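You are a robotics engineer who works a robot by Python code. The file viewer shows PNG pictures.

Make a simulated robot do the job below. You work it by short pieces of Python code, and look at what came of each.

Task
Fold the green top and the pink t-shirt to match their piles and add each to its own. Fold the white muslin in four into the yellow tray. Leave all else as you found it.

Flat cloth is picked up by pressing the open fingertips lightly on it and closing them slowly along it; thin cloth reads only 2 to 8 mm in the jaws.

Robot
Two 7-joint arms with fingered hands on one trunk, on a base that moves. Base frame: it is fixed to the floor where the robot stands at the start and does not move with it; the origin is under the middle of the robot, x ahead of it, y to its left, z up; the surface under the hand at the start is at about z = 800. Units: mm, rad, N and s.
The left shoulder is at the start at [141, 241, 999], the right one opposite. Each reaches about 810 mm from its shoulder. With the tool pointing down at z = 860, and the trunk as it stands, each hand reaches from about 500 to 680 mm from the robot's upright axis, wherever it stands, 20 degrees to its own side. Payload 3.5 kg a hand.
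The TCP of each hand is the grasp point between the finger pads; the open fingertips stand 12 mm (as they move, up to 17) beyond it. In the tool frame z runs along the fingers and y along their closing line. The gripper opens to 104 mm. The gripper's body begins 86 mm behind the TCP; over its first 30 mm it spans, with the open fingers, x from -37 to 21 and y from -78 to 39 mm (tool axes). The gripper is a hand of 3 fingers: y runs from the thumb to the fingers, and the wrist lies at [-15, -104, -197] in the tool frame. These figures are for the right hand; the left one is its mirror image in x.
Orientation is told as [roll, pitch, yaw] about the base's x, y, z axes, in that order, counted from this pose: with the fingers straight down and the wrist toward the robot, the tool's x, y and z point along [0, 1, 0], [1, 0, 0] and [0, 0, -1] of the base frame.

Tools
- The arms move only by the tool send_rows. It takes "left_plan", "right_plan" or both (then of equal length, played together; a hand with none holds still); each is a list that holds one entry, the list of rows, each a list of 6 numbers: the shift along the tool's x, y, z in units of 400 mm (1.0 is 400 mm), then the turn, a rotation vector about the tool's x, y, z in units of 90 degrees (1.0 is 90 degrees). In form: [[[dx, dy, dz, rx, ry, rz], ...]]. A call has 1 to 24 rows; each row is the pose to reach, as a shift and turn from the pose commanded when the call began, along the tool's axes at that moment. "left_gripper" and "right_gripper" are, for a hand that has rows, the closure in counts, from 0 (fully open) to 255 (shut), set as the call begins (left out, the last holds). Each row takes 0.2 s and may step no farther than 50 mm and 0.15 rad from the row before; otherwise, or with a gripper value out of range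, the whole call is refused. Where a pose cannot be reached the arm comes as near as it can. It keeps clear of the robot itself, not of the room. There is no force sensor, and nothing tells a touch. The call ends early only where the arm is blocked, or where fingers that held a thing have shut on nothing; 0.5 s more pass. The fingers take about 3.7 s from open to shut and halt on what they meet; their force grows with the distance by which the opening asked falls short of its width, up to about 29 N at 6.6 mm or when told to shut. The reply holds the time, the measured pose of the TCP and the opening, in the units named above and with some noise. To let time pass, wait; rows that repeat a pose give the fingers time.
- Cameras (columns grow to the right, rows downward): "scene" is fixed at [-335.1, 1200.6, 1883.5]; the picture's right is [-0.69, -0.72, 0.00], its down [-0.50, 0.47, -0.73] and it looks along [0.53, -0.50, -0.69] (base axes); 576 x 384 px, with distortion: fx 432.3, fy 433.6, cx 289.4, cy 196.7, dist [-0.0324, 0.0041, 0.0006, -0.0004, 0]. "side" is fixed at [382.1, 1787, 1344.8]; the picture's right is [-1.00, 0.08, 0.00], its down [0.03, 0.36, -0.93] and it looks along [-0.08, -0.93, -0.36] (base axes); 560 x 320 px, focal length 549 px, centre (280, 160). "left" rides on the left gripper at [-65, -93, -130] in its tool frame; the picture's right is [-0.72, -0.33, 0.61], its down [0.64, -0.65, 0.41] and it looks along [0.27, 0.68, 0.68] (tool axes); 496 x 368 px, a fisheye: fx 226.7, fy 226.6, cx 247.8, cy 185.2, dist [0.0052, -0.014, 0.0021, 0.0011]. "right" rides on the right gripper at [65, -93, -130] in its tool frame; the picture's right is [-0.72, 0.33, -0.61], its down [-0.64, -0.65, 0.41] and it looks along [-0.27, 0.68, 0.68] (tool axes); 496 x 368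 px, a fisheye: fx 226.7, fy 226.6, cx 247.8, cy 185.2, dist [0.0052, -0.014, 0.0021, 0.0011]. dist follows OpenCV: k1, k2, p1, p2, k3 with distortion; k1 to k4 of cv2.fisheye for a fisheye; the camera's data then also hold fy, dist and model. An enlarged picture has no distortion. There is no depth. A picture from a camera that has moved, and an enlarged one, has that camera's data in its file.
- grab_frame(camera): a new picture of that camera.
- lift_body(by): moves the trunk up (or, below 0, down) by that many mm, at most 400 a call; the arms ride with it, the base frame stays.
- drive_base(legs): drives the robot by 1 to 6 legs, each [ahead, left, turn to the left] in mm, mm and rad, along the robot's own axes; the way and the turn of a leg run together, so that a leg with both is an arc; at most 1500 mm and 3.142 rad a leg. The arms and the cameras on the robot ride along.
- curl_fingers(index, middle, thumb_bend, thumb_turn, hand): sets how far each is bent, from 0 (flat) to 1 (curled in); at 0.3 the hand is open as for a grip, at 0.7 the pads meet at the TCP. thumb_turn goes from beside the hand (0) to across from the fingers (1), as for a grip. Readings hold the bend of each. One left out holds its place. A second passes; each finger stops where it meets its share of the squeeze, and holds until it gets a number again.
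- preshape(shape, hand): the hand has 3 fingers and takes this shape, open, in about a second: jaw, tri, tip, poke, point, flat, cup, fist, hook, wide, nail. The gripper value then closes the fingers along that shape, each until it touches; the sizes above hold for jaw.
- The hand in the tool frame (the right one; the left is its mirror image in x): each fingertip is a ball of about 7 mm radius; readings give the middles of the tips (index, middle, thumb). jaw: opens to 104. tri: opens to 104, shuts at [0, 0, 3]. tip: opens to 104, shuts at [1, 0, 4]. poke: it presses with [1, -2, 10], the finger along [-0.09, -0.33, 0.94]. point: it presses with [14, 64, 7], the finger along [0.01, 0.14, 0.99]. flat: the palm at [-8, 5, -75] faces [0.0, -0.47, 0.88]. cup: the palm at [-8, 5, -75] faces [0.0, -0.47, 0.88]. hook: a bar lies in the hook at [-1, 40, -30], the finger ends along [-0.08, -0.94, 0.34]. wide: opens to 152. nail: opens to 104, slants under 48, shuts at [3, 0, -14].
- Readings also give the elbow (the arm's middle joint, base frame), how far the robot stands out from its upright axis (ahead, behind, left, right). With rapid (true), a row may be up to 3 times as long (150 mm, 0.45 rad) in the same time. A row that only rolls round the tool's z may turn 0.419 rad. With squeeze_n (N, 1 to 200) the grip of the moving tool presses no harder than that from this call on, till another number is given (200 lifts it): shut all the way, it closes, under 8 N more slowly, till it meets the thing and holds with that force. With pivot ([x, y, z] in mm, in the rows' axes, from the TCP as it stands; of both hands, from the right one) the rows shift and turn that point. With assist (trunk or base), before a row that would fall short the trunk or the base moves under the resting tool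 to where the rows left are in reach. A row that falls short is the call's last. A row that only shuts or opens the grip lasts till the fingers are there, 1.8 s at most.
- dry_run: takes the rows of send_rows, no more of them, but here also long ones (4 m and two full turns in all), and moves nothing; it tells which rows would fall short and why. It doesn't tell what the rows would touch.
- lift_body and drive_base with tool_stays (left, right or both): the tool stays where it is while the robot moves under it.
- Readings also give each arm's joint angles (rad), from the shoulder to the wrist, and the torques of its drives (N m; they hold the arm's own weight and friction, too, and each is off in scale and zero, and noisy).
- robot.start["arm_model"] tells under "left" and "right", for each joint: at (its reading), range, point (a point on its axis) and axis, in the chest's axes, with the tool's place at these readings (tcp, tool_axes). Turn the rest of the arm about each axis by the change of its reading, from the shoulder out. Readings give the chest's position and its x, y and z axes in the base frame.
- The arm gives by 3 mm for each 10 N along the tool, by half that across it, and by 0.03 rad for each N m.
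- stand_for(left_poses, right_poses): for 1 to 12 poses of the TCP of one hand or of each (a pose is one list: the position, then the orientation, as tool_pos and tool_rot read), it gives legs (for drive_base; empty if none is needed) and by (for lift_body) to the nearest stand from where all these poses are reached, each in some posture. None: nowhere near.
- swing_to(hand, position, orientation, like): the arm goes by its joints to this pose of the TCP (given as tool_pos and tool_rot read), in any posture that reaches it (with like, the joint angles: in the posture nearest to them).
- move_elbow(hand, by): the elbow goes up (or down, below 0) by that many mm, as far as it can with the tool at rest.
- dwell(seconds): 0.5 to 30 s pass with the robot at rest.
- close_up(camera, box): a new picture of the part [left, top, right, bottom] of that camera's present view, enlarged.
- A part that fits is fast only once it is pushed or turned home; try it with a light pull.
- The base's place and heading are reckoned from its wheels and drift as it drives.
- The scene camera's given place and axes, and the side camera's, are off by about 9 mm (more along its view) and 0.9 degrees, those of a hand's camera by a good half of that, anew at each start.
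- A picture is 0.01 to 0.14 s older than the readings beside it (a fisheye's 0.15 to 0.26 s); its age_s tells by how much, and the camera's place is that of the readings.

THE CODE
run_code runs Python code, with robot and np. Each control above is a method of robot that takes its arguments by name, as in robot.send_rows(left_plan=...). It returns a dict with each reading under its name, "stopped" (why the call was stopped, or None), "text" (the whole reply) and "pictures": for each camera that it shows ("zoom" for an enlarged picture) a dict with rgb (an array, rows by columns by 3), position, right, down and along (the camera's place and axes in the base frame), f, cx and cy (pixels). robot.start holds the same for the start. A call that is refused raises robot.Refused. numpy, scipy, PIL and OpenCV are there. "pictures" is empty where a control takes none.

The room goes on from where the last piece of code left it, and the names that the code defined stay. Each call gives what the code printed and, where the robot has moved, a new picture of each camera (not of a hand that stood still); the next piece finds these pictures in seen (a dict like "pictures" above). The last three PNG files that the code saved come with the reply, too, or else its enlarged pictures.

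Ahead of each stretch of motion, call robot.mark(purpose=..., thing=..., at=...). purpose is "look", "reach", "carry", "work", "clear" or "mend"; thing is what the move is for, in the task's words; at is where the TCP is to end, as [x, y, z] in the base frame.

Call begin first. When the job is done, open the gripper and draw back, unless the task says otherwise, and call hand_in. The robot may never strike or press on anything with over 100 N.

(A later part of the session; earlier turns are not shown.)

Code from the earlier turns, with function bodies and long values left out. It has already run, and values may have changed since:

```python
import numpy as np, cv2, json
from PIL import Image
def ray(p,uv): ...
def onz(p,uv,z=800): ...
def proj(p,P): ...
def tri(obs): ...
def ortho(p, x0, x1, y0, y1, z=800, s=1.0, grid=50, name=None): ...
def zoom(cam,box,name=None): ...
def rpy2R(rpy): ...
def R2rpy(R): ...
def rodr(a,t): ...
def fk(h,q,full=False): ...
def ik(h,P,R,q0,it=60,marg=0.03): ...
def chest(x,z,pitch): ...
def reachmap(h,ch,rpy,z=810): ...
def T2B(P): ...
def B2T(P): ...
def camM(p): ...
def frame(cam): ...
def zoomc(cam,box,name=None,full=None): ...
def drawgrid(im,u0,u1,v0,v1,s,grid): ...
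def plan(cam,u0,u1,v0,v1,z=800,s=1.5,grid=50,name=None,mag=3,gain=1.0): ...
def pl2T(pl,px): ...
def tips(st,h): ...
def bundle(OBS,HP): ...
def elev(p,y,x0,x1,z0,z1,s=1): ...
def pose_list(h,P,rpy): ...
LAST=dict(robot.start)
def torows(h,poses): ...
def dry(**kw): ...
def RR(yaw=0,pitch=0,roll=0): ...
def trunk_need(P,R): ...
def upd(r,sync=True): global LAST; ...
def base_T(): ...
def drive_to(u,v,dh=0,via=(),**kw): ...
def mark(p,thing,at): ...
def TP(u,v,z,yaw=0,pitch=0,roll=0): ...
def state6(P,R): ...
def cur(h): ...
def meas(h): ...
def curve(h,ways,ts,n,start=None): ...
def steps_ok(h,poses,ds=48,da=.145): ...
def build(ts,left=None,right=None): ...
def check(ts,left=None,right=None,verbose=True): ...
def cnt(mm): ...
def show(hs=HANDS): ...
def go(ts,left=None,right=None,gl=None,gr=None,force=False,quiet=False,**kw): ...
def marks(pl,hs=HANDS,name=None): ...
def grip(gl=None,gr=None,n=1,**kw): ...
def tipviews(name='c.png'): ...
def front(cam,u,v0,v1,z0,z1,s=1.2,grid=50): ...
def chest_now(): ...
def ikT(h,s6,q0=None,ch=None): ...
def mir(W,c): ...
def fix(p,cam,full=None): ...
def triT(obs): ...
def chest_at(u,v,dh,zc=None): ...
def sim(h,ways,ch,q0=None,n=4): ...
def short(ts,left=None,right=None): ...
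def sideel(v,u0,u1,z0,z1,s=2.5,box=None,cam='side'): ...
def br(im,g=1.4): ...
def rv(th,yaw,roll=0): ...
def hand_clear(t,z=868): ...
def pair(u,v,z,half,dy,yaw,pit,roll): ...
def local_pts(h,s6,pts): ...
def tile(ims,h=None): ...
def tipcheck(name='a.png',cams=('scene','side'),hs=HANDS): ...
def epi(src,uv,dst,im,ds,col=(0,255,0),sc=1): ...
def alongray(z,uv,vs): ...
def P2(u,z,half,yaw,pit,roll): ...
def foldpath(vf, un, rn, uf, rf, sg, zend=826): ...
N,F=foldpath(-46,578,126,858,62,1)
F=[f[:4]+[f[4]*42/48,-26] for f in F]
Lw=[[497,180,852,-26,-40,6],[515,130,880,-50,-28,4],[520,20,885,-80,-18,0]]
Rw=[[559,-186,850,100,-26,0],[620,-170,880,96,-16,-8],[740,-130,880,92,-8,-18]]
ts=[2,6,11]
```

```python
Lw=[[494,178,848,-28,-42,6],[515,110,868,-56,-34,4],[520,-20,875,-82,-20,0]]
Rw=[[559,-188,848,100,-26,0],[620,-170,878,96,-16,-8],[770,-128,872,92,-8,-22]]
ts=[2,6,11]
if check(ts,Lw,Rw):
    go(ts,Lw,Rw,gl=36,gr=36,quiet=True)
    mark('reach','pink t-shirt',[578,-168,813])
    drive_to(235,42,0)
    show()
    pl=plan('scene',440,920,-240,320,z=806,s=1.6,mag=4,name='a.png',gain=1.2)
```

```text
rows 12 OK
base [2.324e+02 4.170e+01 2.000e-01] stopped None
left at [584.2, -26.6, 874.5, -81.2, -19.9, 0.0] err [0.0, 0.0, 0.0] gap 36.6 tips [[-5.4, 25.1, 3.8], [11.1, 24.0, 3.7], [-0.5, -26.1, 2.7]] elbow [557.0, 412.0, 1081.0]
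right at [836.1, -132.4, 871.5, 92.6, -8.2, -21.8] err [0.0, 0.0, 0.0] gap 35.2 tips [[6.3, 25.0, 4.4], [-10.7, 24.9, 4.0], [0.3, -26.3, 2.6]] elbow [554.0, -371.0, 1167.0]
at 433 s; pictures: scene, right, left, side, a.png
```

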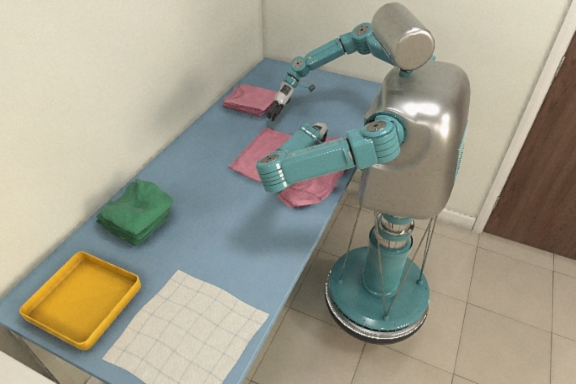

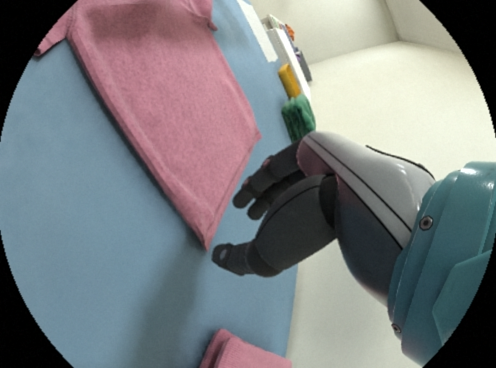

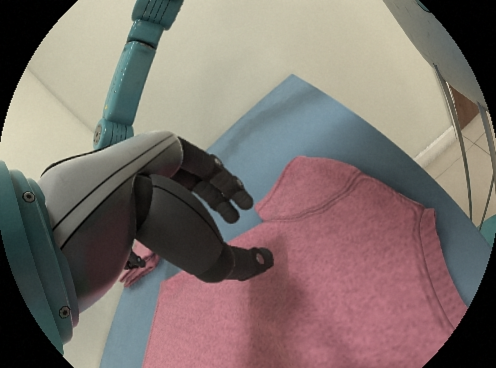

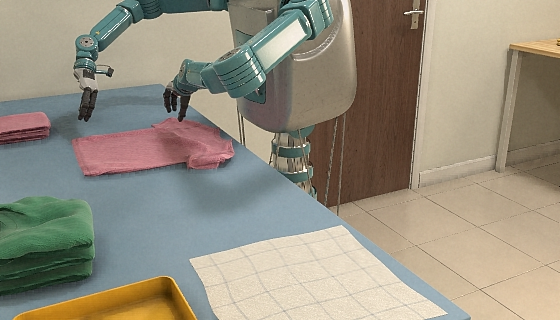

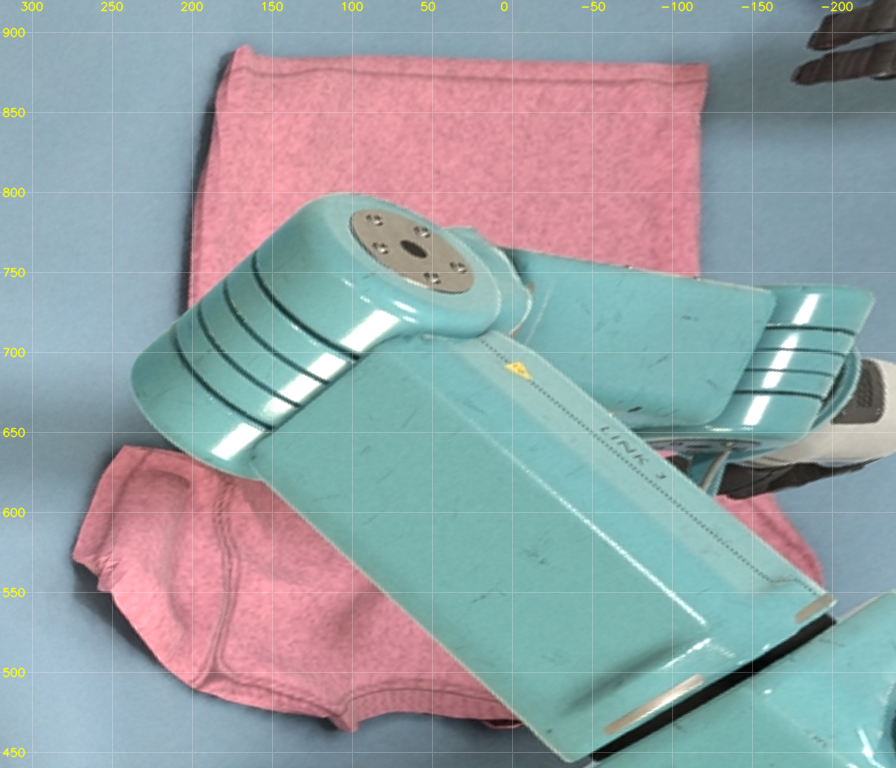

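```python
p1=plan('left',450,680,-240,-10,z=806,s=2.6,mag=2,grid=20,gain=1.2)
p2=plan('right',700,930,-190,40,z=805,s=2.6,mag=2,grid=20,gain=1.1)
Image.fromarray(tile([p1['im'],p2['im']])).save('a.png')
```

```text
at 433 s; pictures: a.png
```

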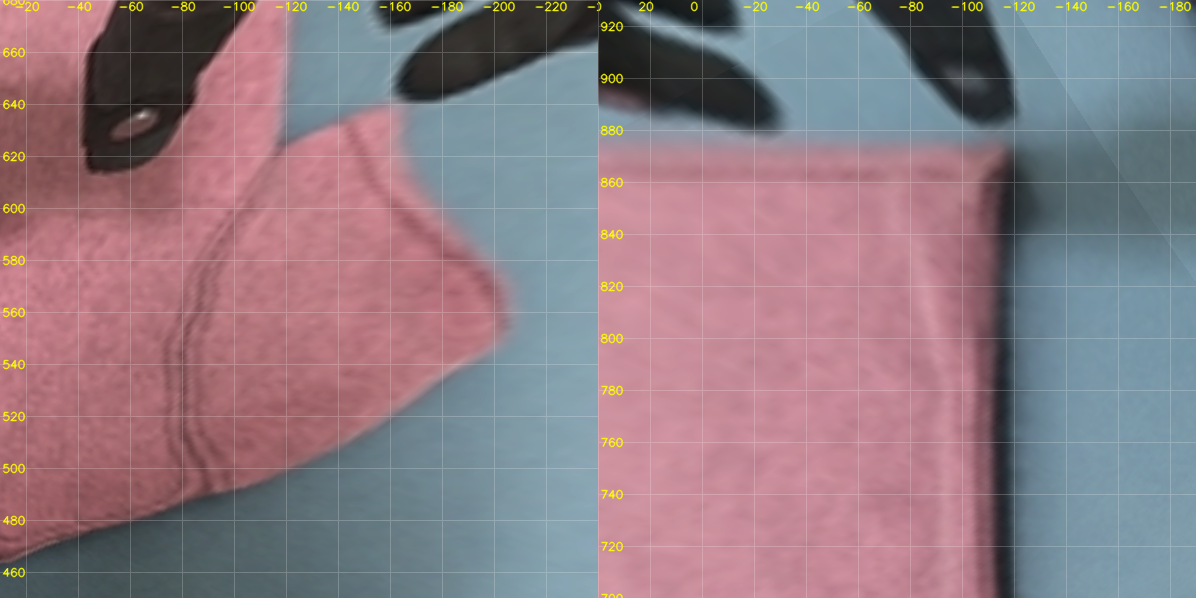

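```python
Lw=[[584,-140,860,-76,-8,0],[583,-175,830,-73,-3,0],[583,-176,814,-73,-2,0]]
Rw=[[850,-118,855,90,-5,-22],[853,-113,830,90,-3,-22],[854,-112,815,90,-3,-22]]
ts=[4,6,8]
if check(ts,Lw,Rw):
    go(ts,Lw,Rw,quiet=True)
    go([3,7],[[582,-172,812.6,-73,-2,0],[581,-168,812.6,-73,-2,0]],[[854,-108,813.5,90,-3,-22],[854,-104,813.5,90,-3,-22]],gl=0,gr=0)
    tipviews()
```

```text
rows 8 OK
left at [580.5, -168.6, 813.7, -73.2, -2.2, 0.0] err [-0.5, -0.6, 1.1] gap 0.0 tips [[-7.2, 3.8, 3.9], [12.0, 1.0, 5.6], [0.9, -2.0, 3.4]] elbow [557.0, 222.0, 1028.0]
right at [852.9, -103.9, 814.9, 90.1, -3.1, -21.9] err [-1.1, 0.1, 1.4] gap 0.0 tips [[6.7, 4.1, 4.3], [-9.4, -1.1, 2.2], [-0.8, -4.3, 3.4]] elbow [578.0, -325.0, 1141.0]
at 440 s; pictures: scene, right, left, side, c.png
```

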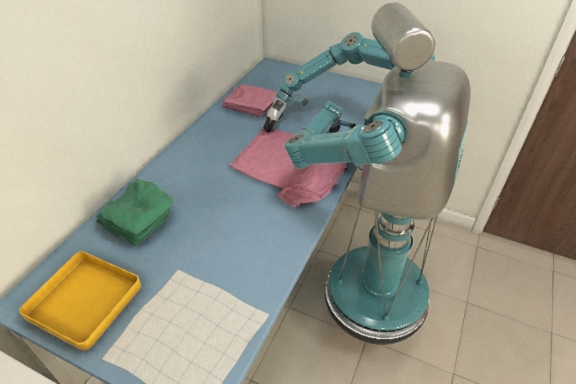

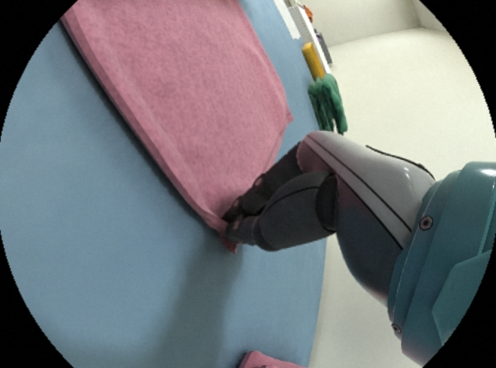

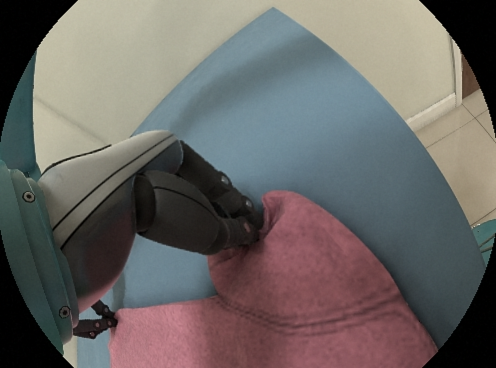

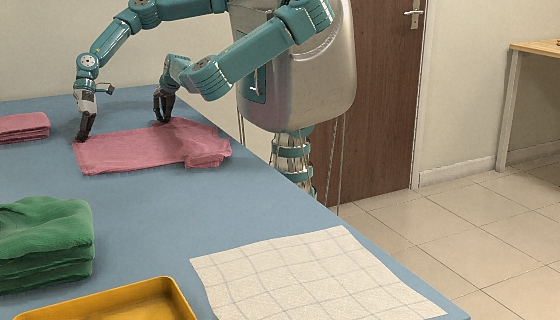

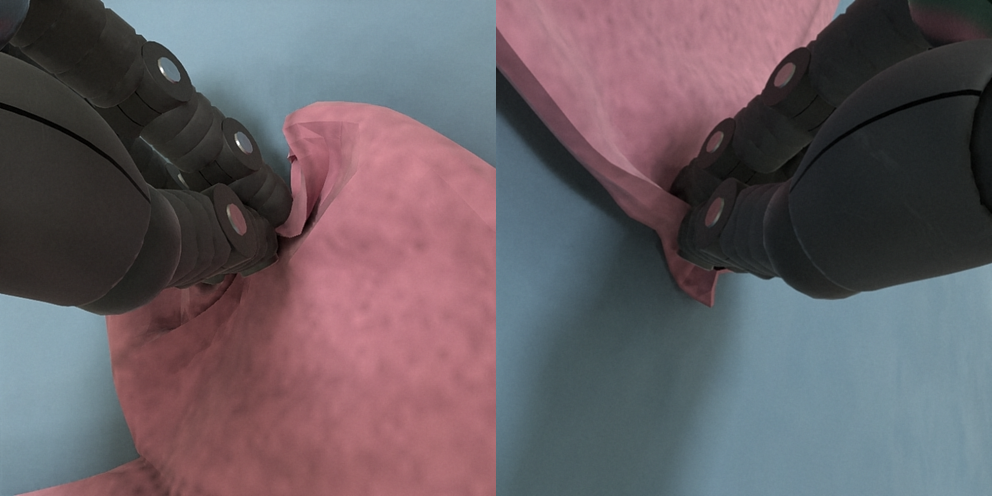

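```python
def foldpath2(vf,un,vn,uf,vfar,sg,yn0=73,zend=826,ths=(30,60,90,120,150,170,180)):
    N=[];F=[]; rn=abs(vn-vf); rf=abs(vfar-vf)
    for th in ths:
        t=np.radians(th); a=th/180
        pn=np.interp(th,[0,35,70,105,140,165,180],[-2,-4,-14,-26,-36,-42,-42]); pf=np.interp(th,[0,35,70,105,140,165,180],[-3,5,16,27,37,41,42])
        zn=814+(zend-814)*a+rn*0.88*np.sin(t); zf=815+(zend-815)*a+rf*0.8*np.sin(t)
        N.append([un,vf-sg*rn*np.cos(t),zn,-sg*(yn0+(100-yn0)*a),pn,0]); F.append([uf,vf-sg*rf*np.cos(t),zf,90*sg,pf,-sg*(22+4*a)])
    return N,F
N,F=foldpath2(-48,580,-168,855,-103,1)
print(check([3,6,9,12,15,17,18],N,F))
mark('work','pink t-shirt',[580,72,826])
go([3],N[:1],F[:1]); tipviews()
```

```text
rows 18 OK
True
left at [579.8, -151.7, 868.8, -77.5, -3.6, -0.2] err [-0.2, 0.2, 0.0] gap 0.0 tips [[-7.2, 3.8, 3.9], [12.0, 1.0, 5.6], [1.3, -2.0, 2.3]] elbow [575.0, 246.0, 1052.0]
right at [854.3, -95.6, 838.7, 90.2, 3.8, -22.6] err [-0.7, -0.0, -0.1] gap 0.0 tips [[7.1, 3.9, 5.4], [-9.4, -1.1, 2.2], [-0.7, -3.0, 3.2]] elbow [589.0, -307.0, 1184.0]
at 441 s; pictures: scene, right, left, side, c.png
```

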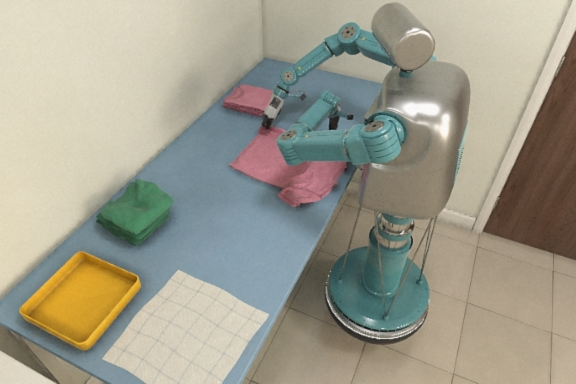

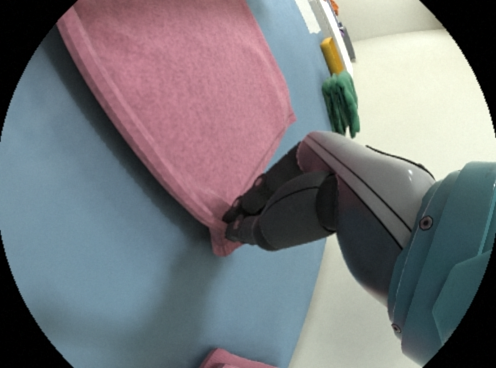

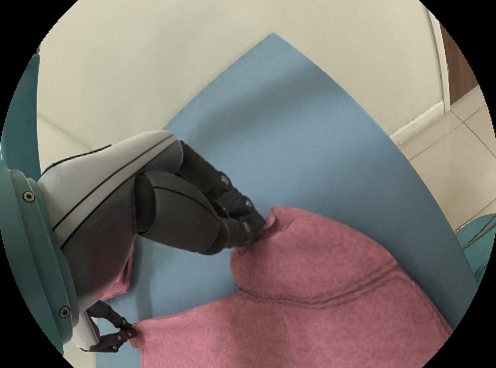

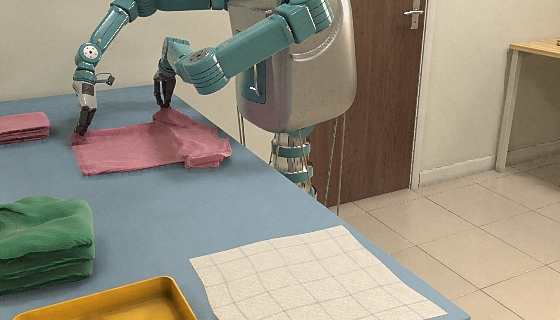

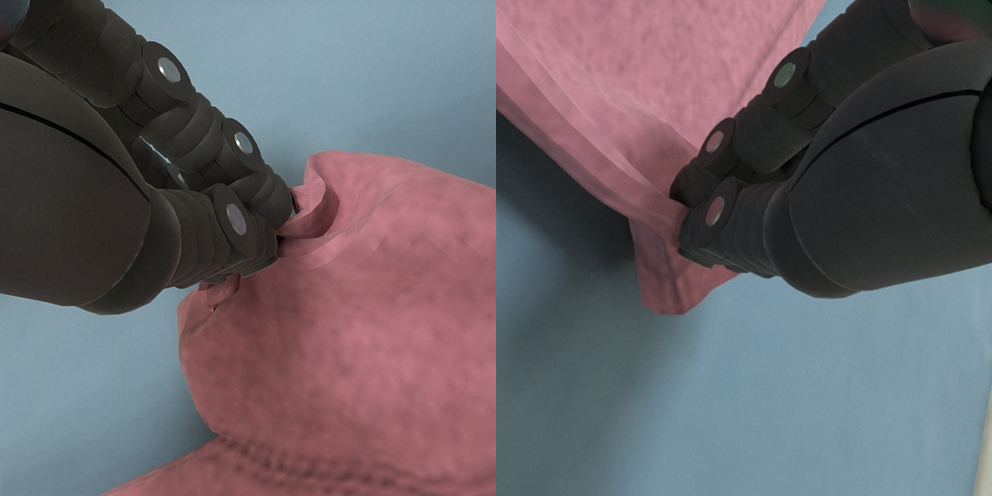

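```python
go([3,6,9,12,14],N[1:6],F[1:6])
pl=plan('scene',440,920,-200,320,z=812,s=1.6,mag=4,name='a.png',gain=1.2)
a=zoom('side',[60,90,260,210])['rgb']; Image.fromarray(a).save('b.png')
```

```text
left at [580.1, 70.3, 844.0, -98.7, -42.1, 0.2] err [0.1, 0.1, 0.3] gap 0.0 tips [[-7.2, 1.8, 5.0], [12.0, 1.0, 5.6], [1.7, -1.8, 1.6]] elbow [441.0, 473.0, 993.0]
right at [854.0, 6.5, 834.2, 89.8, 41.3, -25.8] err [-1.0, 0.3, 1.2] gap 0.0 tips [[7.1, 3.9, 5.4], [-9.7, -0.9, 2.3], [-0.8, -2.5, 2.8]] elbow [595.0, -106.0, 1179.0]
at 445 s; pictures: scene, right, left, side, a.png, b.png
```

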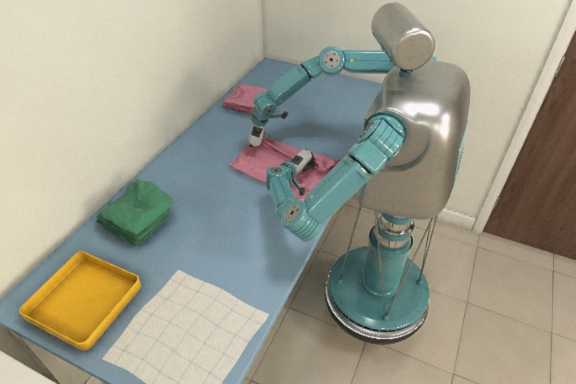

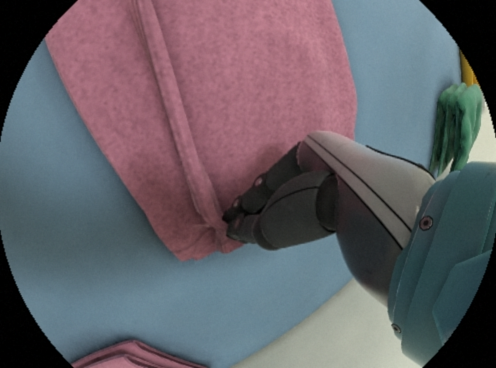

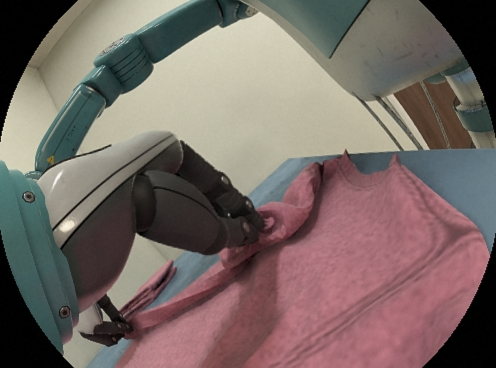

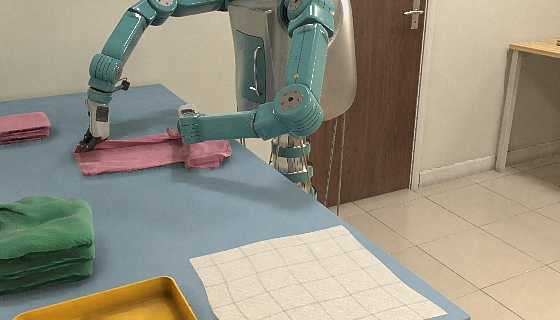

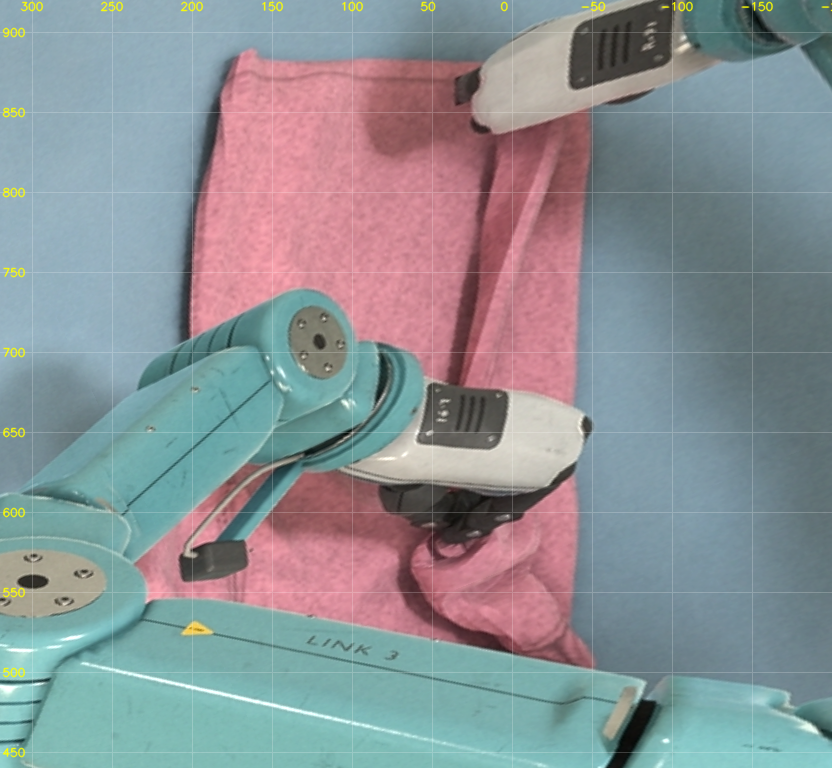

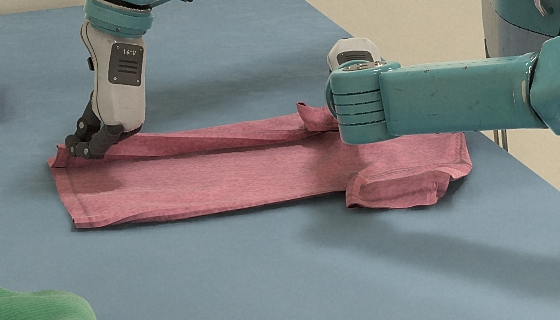

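```python
zl=zoomc('left',[210,130,390,290]); zr=zoomc('right',[90,90,280,280])
Image.fromarray(tile([br(zl['rgb'],1.35),br(zr['rgb'],1.1)])).save('a.png')
p2=plan('right',600,920,-100,120,z=812,s=2.4,mag=2,grid=20,gain=1.1); zs=zoomc('scene',[300,140,354,176])
Image.fromarray(tile([p2['im'],br(zs['rgb'],1.2)])).save('b.png')
```

```text
at 445 s; pictures: a.png, b.png
```

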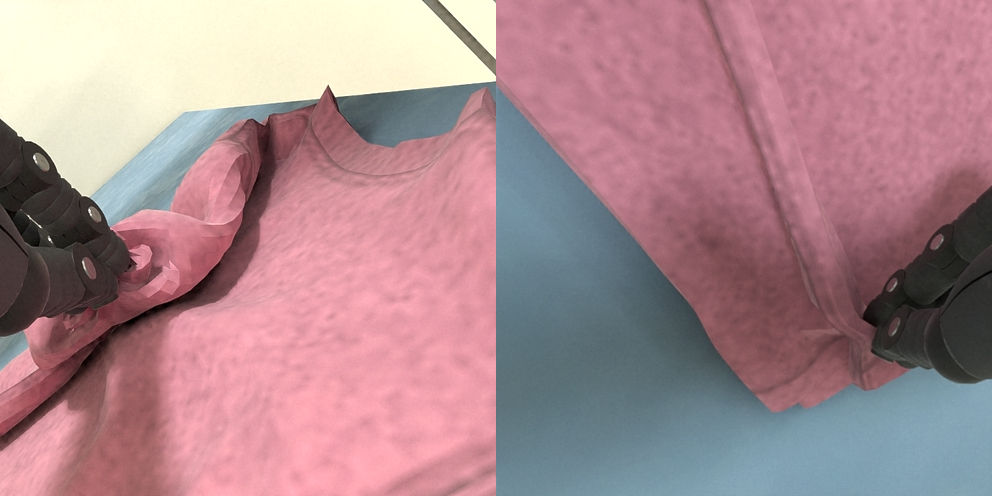

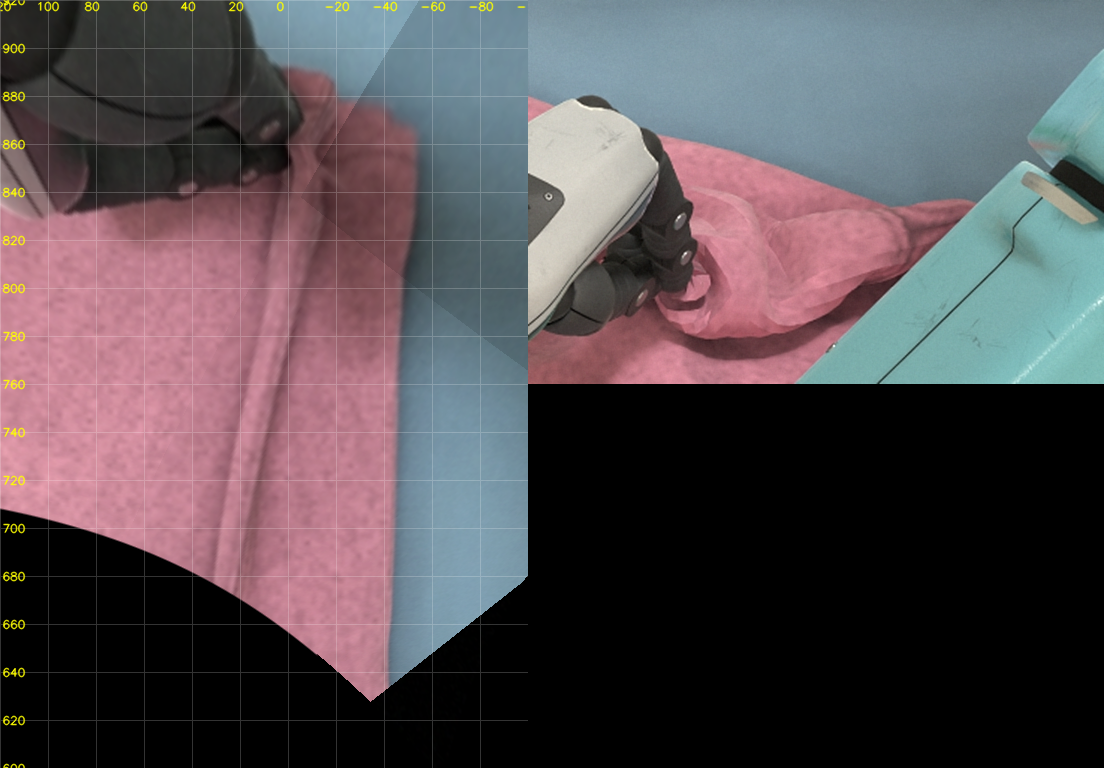

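```python
go([3],[[588,71,828,-104,-42,0]],[[855,10,826,90,42,-26]],quiet=True)
mark('clear','pink t-shirt',[588,85,880])
grip(30,30)
Lw=[[588,80,850,-104,-40,0],[595,100,885,-100,-32,0]]
Rw=[[853,18,850,90,40,-26],[845,22,885,90,30,-24]]
go([2,4],Lw,Rw,gl=36,gr=36)
p1=plan('left',450,760,-100,210,z=815,s=2.0,mag=1,grid=20,gain=1.2)
p2=plan('right',610,920,-100,210,z=812,s=2.0,mag=1,grid=20,gain=1.1)
Image.fromarray(tile([p1['im'],p2['im']])).save('a.png')
a=zoom('side',[60,90,260,210])['rgb']; Image.fromarray(a).save('b.png')
```

```text
t 447.9 stopped None
left at [587.8, 70.9, 828.8, -104.2, -42.0, 0.3] err [-0.2, -0.1, 0.8] gap 30.8 tips [[-5.2, 22.2, 3.8], [11.3, 21.5, 3.5], [0.1, -22.3, 2.8]] elbow [457.0, 453.0, 987.0]
right at [853.8, 10.5, 827.4, 89.7, 41.7, -26.1] err [-1.2, 0.5, 1.4] gap 30.4 tips [[6.2, 20.4, 3.3], [-11.0, 22.6, 3.6], [-0.2, -23.7, 3.6]] elbow [594.0, -108.0, 1163.0]
left at [595.4, 100.3, 885.5, -100.2, -31.9, 0.0] err [0.4, 0.3, 0.5] gap 36.1 tips [[-5.9, 25.2, 4.0], [11.0, 25.0, 3.2], [0.1, -25.6, 3.1]] elbow [465.0, 498.0, 1045.0]
right at [844.4, 22.8, 885.8, 90.2, 30.2, -24.0] err [-0.6, 0.8, 0.8] gap 37.3 tips [[5.5, 25.4, 3.9], [-10.3, 24.4, 3.9], [-0.4, -26.4, 2.9]] elbow [608.0, -173.0, 1198.0]
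at 449 s; pictures: scene, right, left, side, a.png, b.png
```

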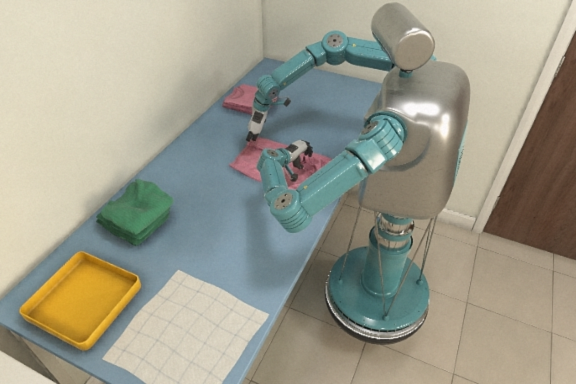

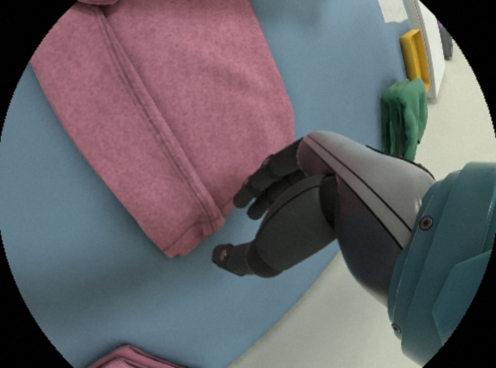

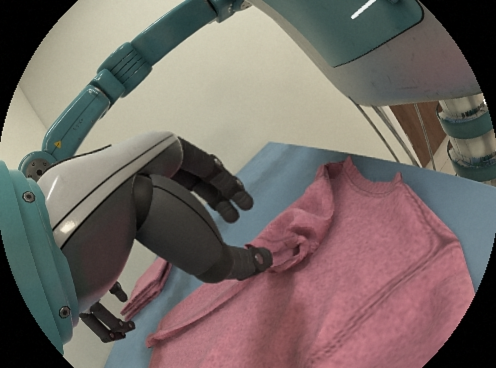

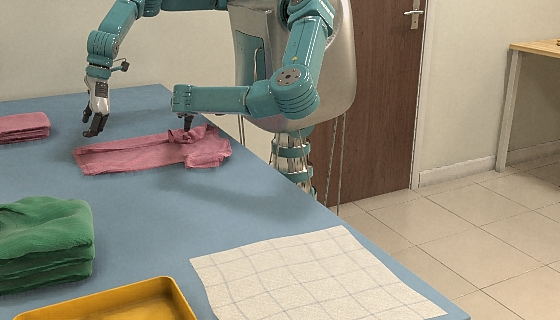

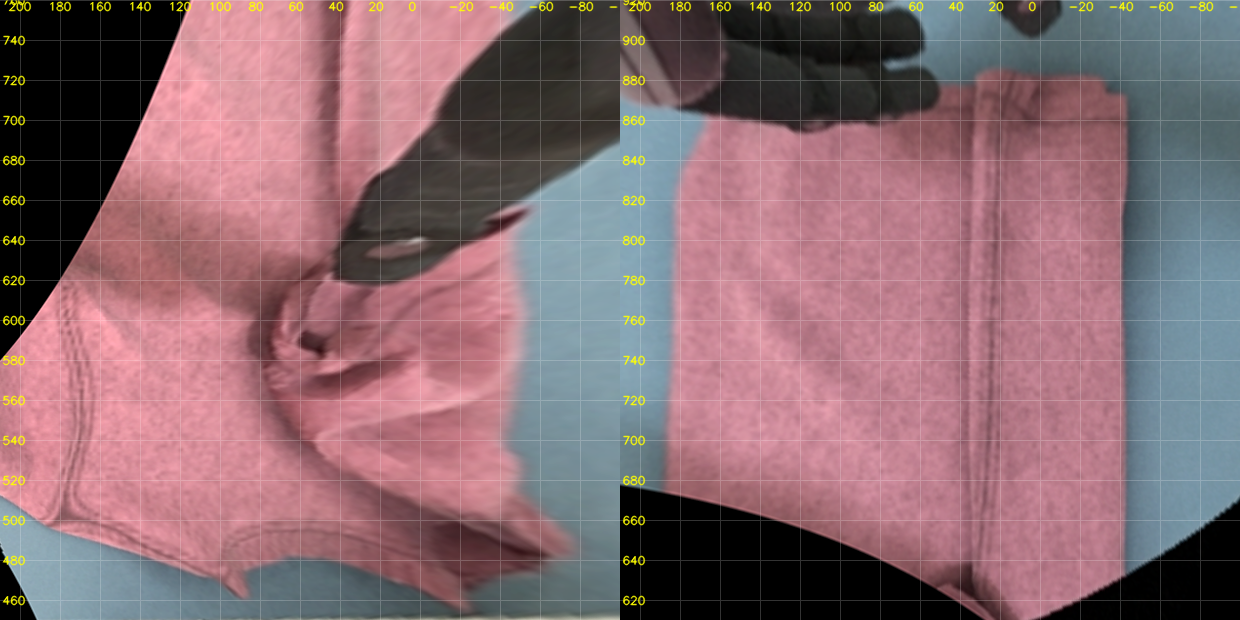

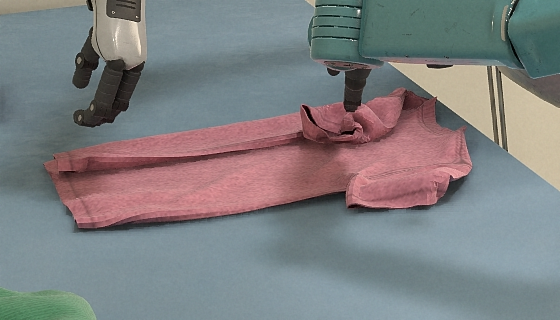

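```python
Lw=[[680,190,900,-96,-22,8],[790,205,885,-92,-10,18],[848,195,865,-90,-5,22]]
Rw=[[770,-30,900,90,12,-16],[650,-70,895,90,-8,-5],[590,-75,885,90,-18,0]]
ts=[4,8,11]
if check(ts,Lw,Rw):
    mark('reach','pink t-shirt',[850,185,815])
    go(ts,Lw,Rw)
    zs=zoomc('scene',[290,140,356,184]); zd=zoomc('side',[150,112,240,163])
    Image.fromarray(tile([br(zs['rgb'],1.2),br(zd['rgb'],1.2)])).save('b.png')
    pl=plan('scene',440,920,-120,320,z=812,s=1.7,mag=4,name='a.png',gain=1.2)
```

```text
rows 11 OK
left at [848.7, 194.6, 865.1, -90.2, -5.0, 21.9] err [0.7, -0.4, 0.1] gap 36.1 tips [[-5.9, 25.2, 4.0], [11.0, 25.0, 3.2], [0.1, -25.6, 3.1]] elbow [541.0, 439.0, 1079.0]
right at [589.2, -75.0, 885.9, 90.1, -18.1, -0.2] err [-0.8, 0.0, 0.9] gap 37.3 tips [[5.5, 25.4, 3.9], [-10.3, 24.4, 3.9], [-0.4, -26.4, 2.9]] elbow [463.0, -454.0, 1144.0]
at 452 s; pictures: scene, right, left, side, b.png, a.png
```

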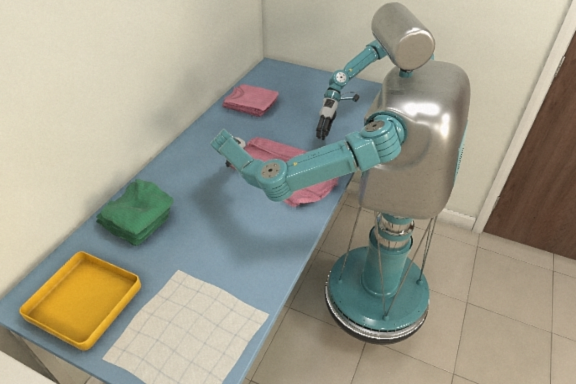

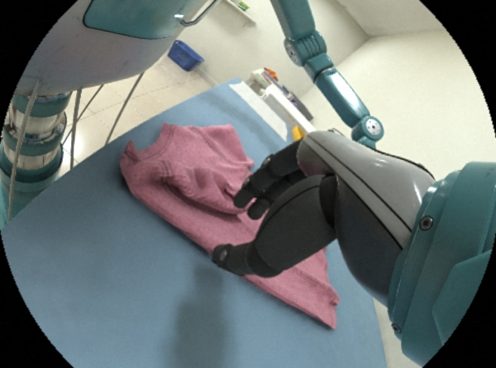

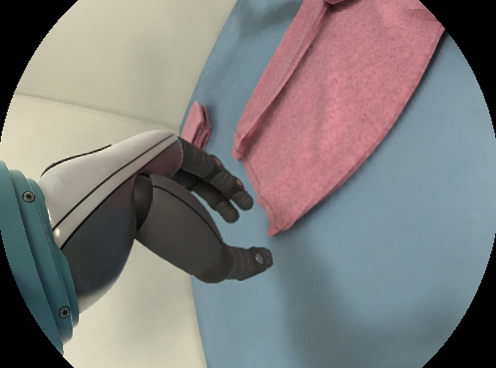

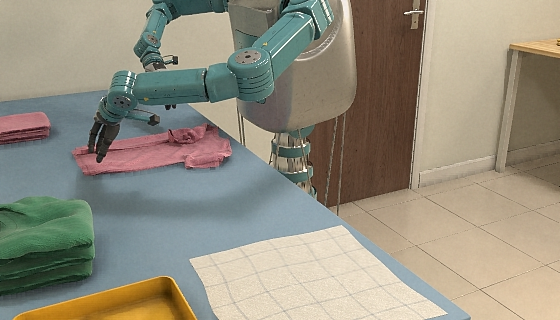

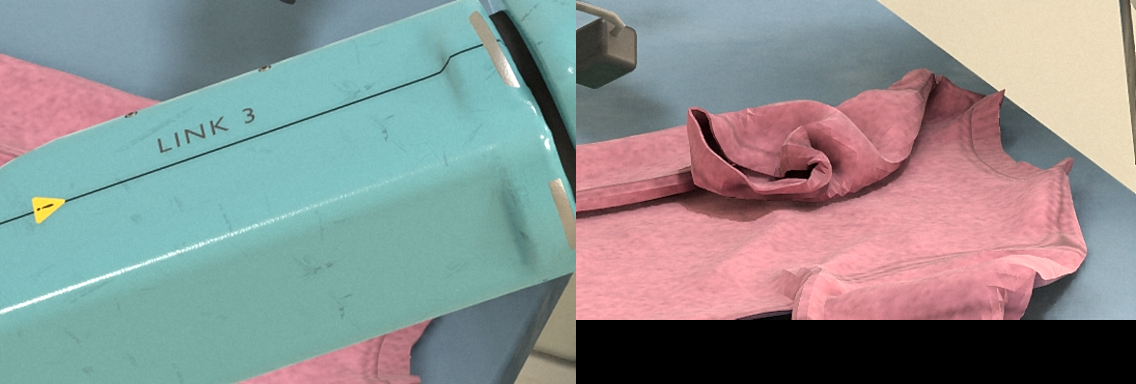

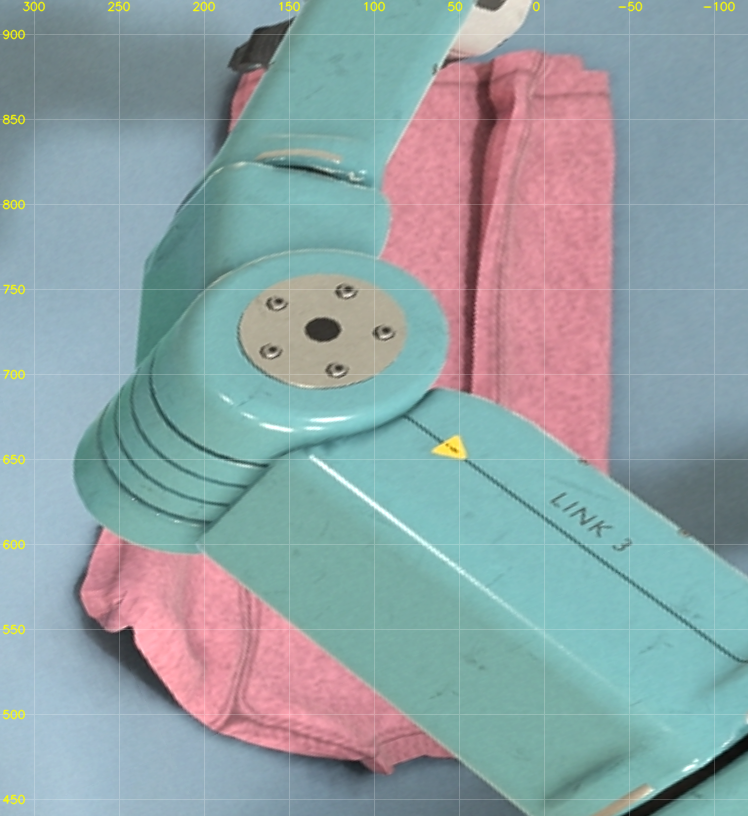

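```python
zr=zoomc('right',[110,110,270,250]); zd=zoomc('side',[160,115,230,155]); zl=zoomc('left',[290,0,380,50])
Image.fromarray(tile([br(zr['rgb'],1.25),br(zd['rgb'],1.25)])).save('a.png')
print(zr['rgb'].shape)
Image.fromarray(sideel(40,460,680,790,880,s=4)).save('b.png')
```

```text
(496, 496, 3)
at 452 s; pictures: a.png, b.png
```

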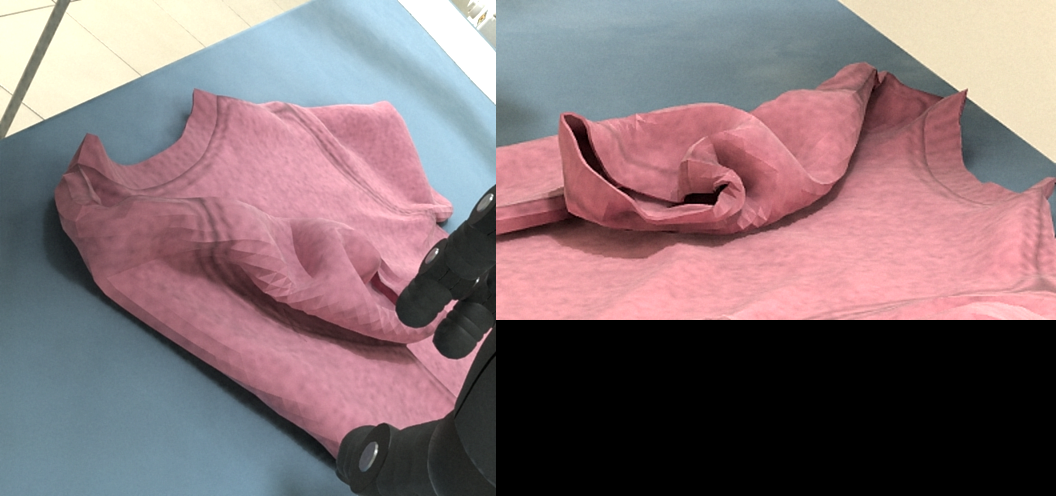

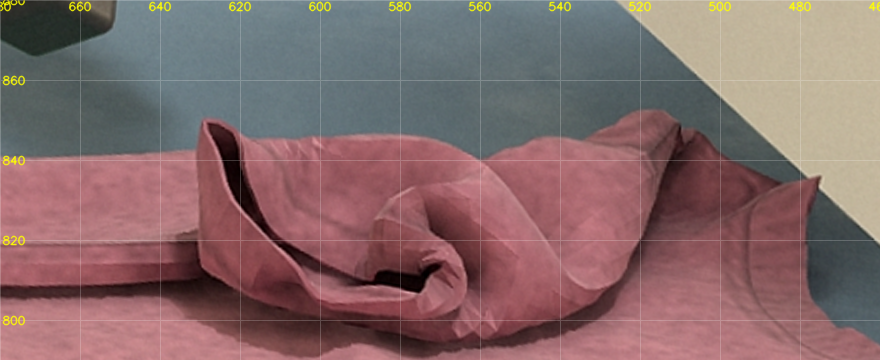

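```python
mark('work','pink t-shirt',[594,28,822])
go([3,6,8],None,[[594,-40,870,90,-10,0],[594,-24,842,90,-2,0],[594,-22,821,90,0,0]],gr=5)
g=5; v=-22
for g2 in (30,55,80,102):
    v+=(g2-g)/2; g=g2
    go([3],None,[[594,v,822,90,0,0]],gr=g2,quiet=True); print(g2,LAST['right_opening'] if 'right_opening' in LAST else '',LAST['t'])
show()
zd=zoomc('side',[150,112,240,163]); zr=zoomc('right',[110,90,310,290])
Image.fromarray(tile([br(zr['rgb'],1.25),br(zd['rgb'],1.25)])).save('a.png')
```

```text
right at [593.7, -21.9, 821.7, 90.2, 0.0, -0.1] err [-0.3, 0.1, 0.7] gap 5.5 tips [[6.1, 6.7, 3.2], [-11.3, 8.5, 3.0], [0.2, -4.9, 1.4]] elbow [554.0, -368.0, 1149.0]
30  455.3
55  456.3
80  457.5
102  458.6
left at [848.4, 194.8, 865.2, -90.1, -5.0, 21.9] err [0.4, -0.2, 0.2] gap 36.1 tips [[-5.9, 25.2, 4.0], [11.0, 25.0, 3.2], [0.1, -25.6, 3.1]] elbow [541.0, 441.0, 1083.0]
right at [594.0, 26.7, 822.9, 90.2, 0.0, -0.1] err [-0.0, 0.2, 0.9] gap 101.0 tips [[5.8, 57.4, 2.7], [-10.9, 57.4, 4.5], [0.1, -59.2, 1.9]] elbow [560.0, -341.0, 1101.0]
at 459 s; pictures: scene, right, side, a.png
```

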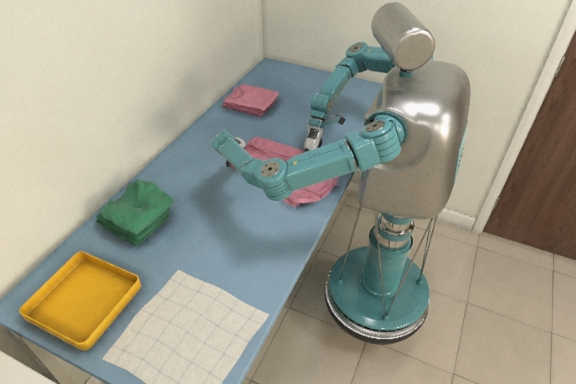

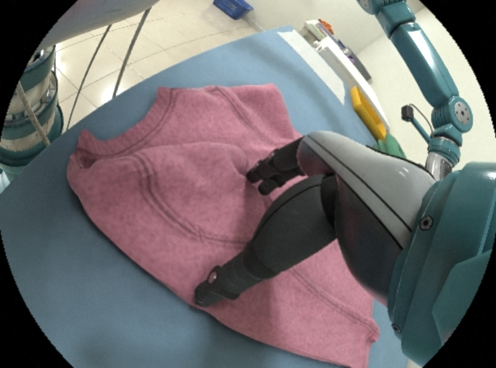

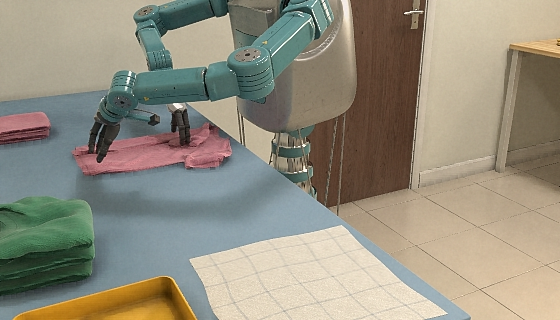

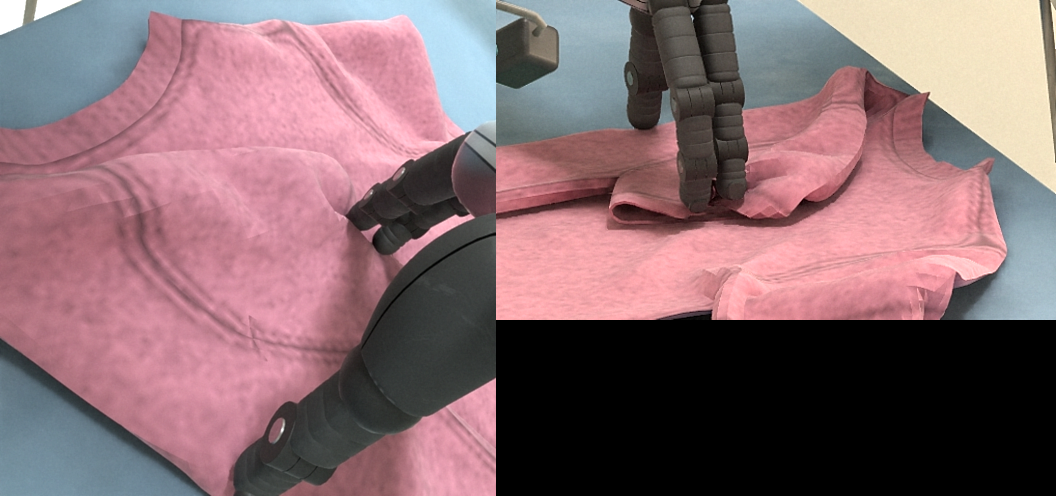

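```python
mark('reach','pink t-shirt',[590,255,813])
go([2],None,[[594,28,862,90,-3,0]],quiet=True)
go([3,6],None,[[592,130,878,84,-10,0],[590,225,868,76,-8,0]],gr=36)
p1=plan('left',700,930,90,290,z=806,s=2.6,mag=2,grid=20,gain=1.1)
p2=plan('right',470,700,130,330,z=806,s=2.6,mag=2,grid=20,gain=1.1)
Image.fromarray(tile([p1['im'],p2['im']])).save('a.png')
zd=zoomc('side',[60,130,140,180]); zs=zoomc('side',[150,112,250,172])
Image.fromarray(tile([br(zd['rgb'],1.25),br(zs['rgb'],1.25)])).save('b.png')
```

```text
right at [589.0, 225.2, 868.6, 75.9, -7.9, -0.1] err [-1.0, 0.2, 0.6] gap 35.9 tips [[6.1, 25.1, 3.9], [-10.6, 25.7, 4.7], [0.3, -26.1, 2.8]] elbow [464.0, -136.0, 934.0]
at 461 s; pictures: scene, right, side, a.png, b.png
```

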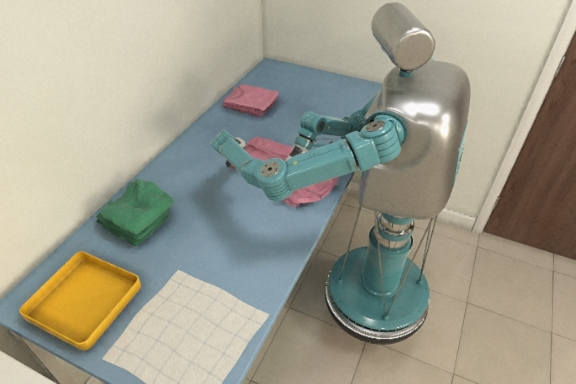

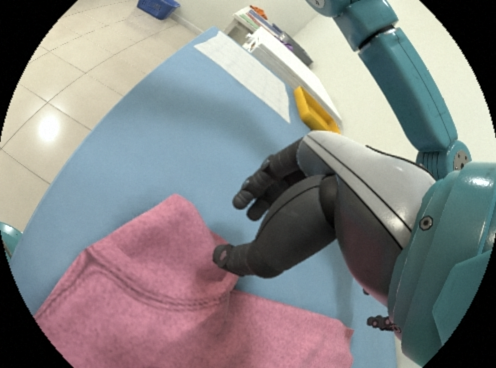

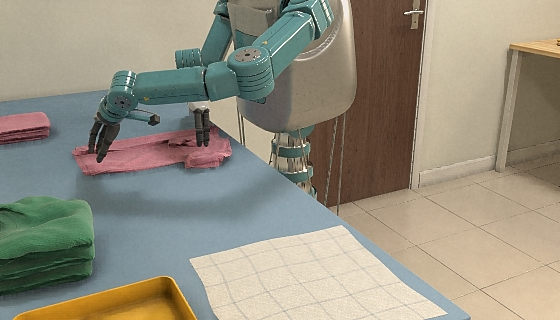

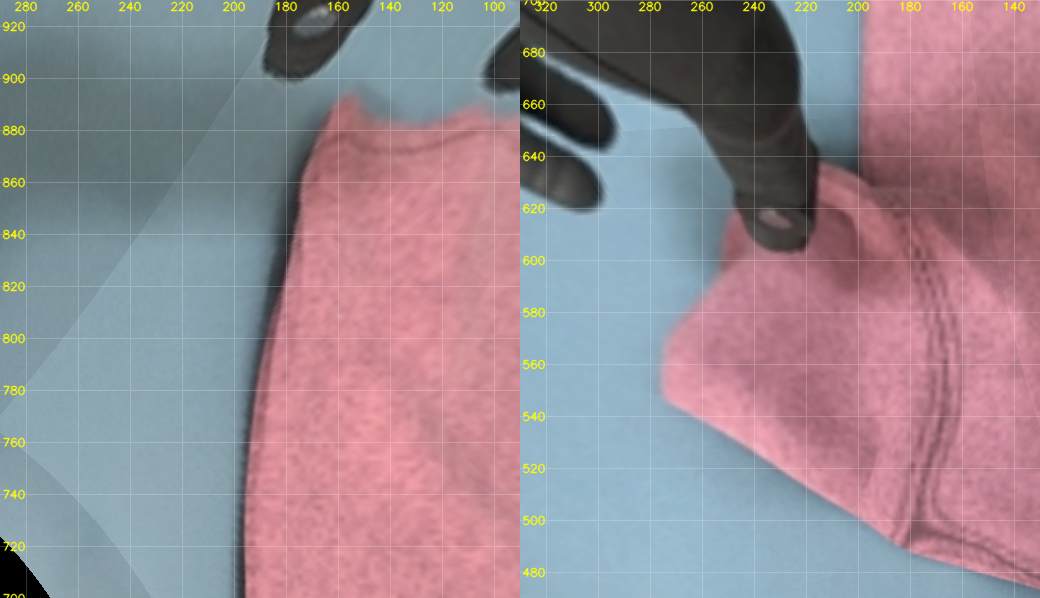

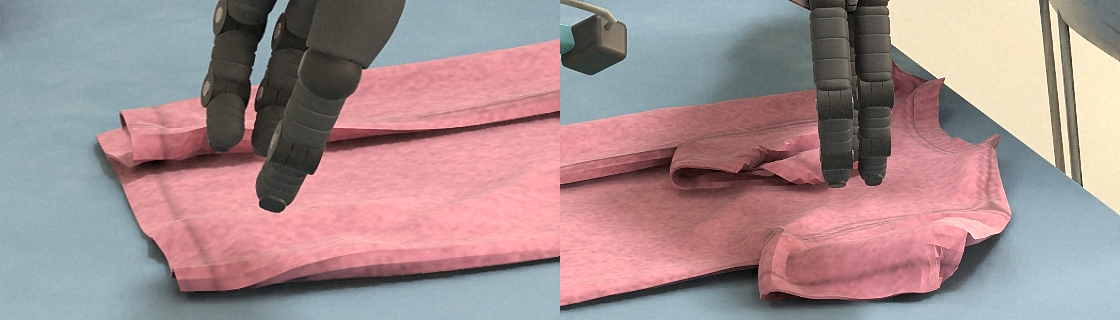

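```python
Rw=[[587,252,846,73,-4,0],[587,257,828,73,-3,0],[587,257,814,73,-2,0]]
Lw=[[852,184,845,-96,-4,22],[854,178,828,-98,-3,22],[855,177,815,-98,-3,22]]
ts=[2,4,6]
if check(ts,Lw,Rw):
    go(ts,Lw,Rw,quiet=True)
    go([3,7],[[855,173,813.5,-98,-3,22],[856,169,813.5,-98,-3,22]],[[586,253,812.6,73,-2,0],[585,249,812.6,73,-2,0]],gl=0,gr=0)
    tipviews()
```

```text
rows 6 ["right hand would fall short: row 2, 3, 4, 5, 6 (row 2: the arm would meet the robot's body; short by 9.0 mm and 0.017 rad; another posture of the arm reaches the last pose; with assist the robot looks for a place from which the rows are in reach)"]
at 461 s; pictures: scene, side
```

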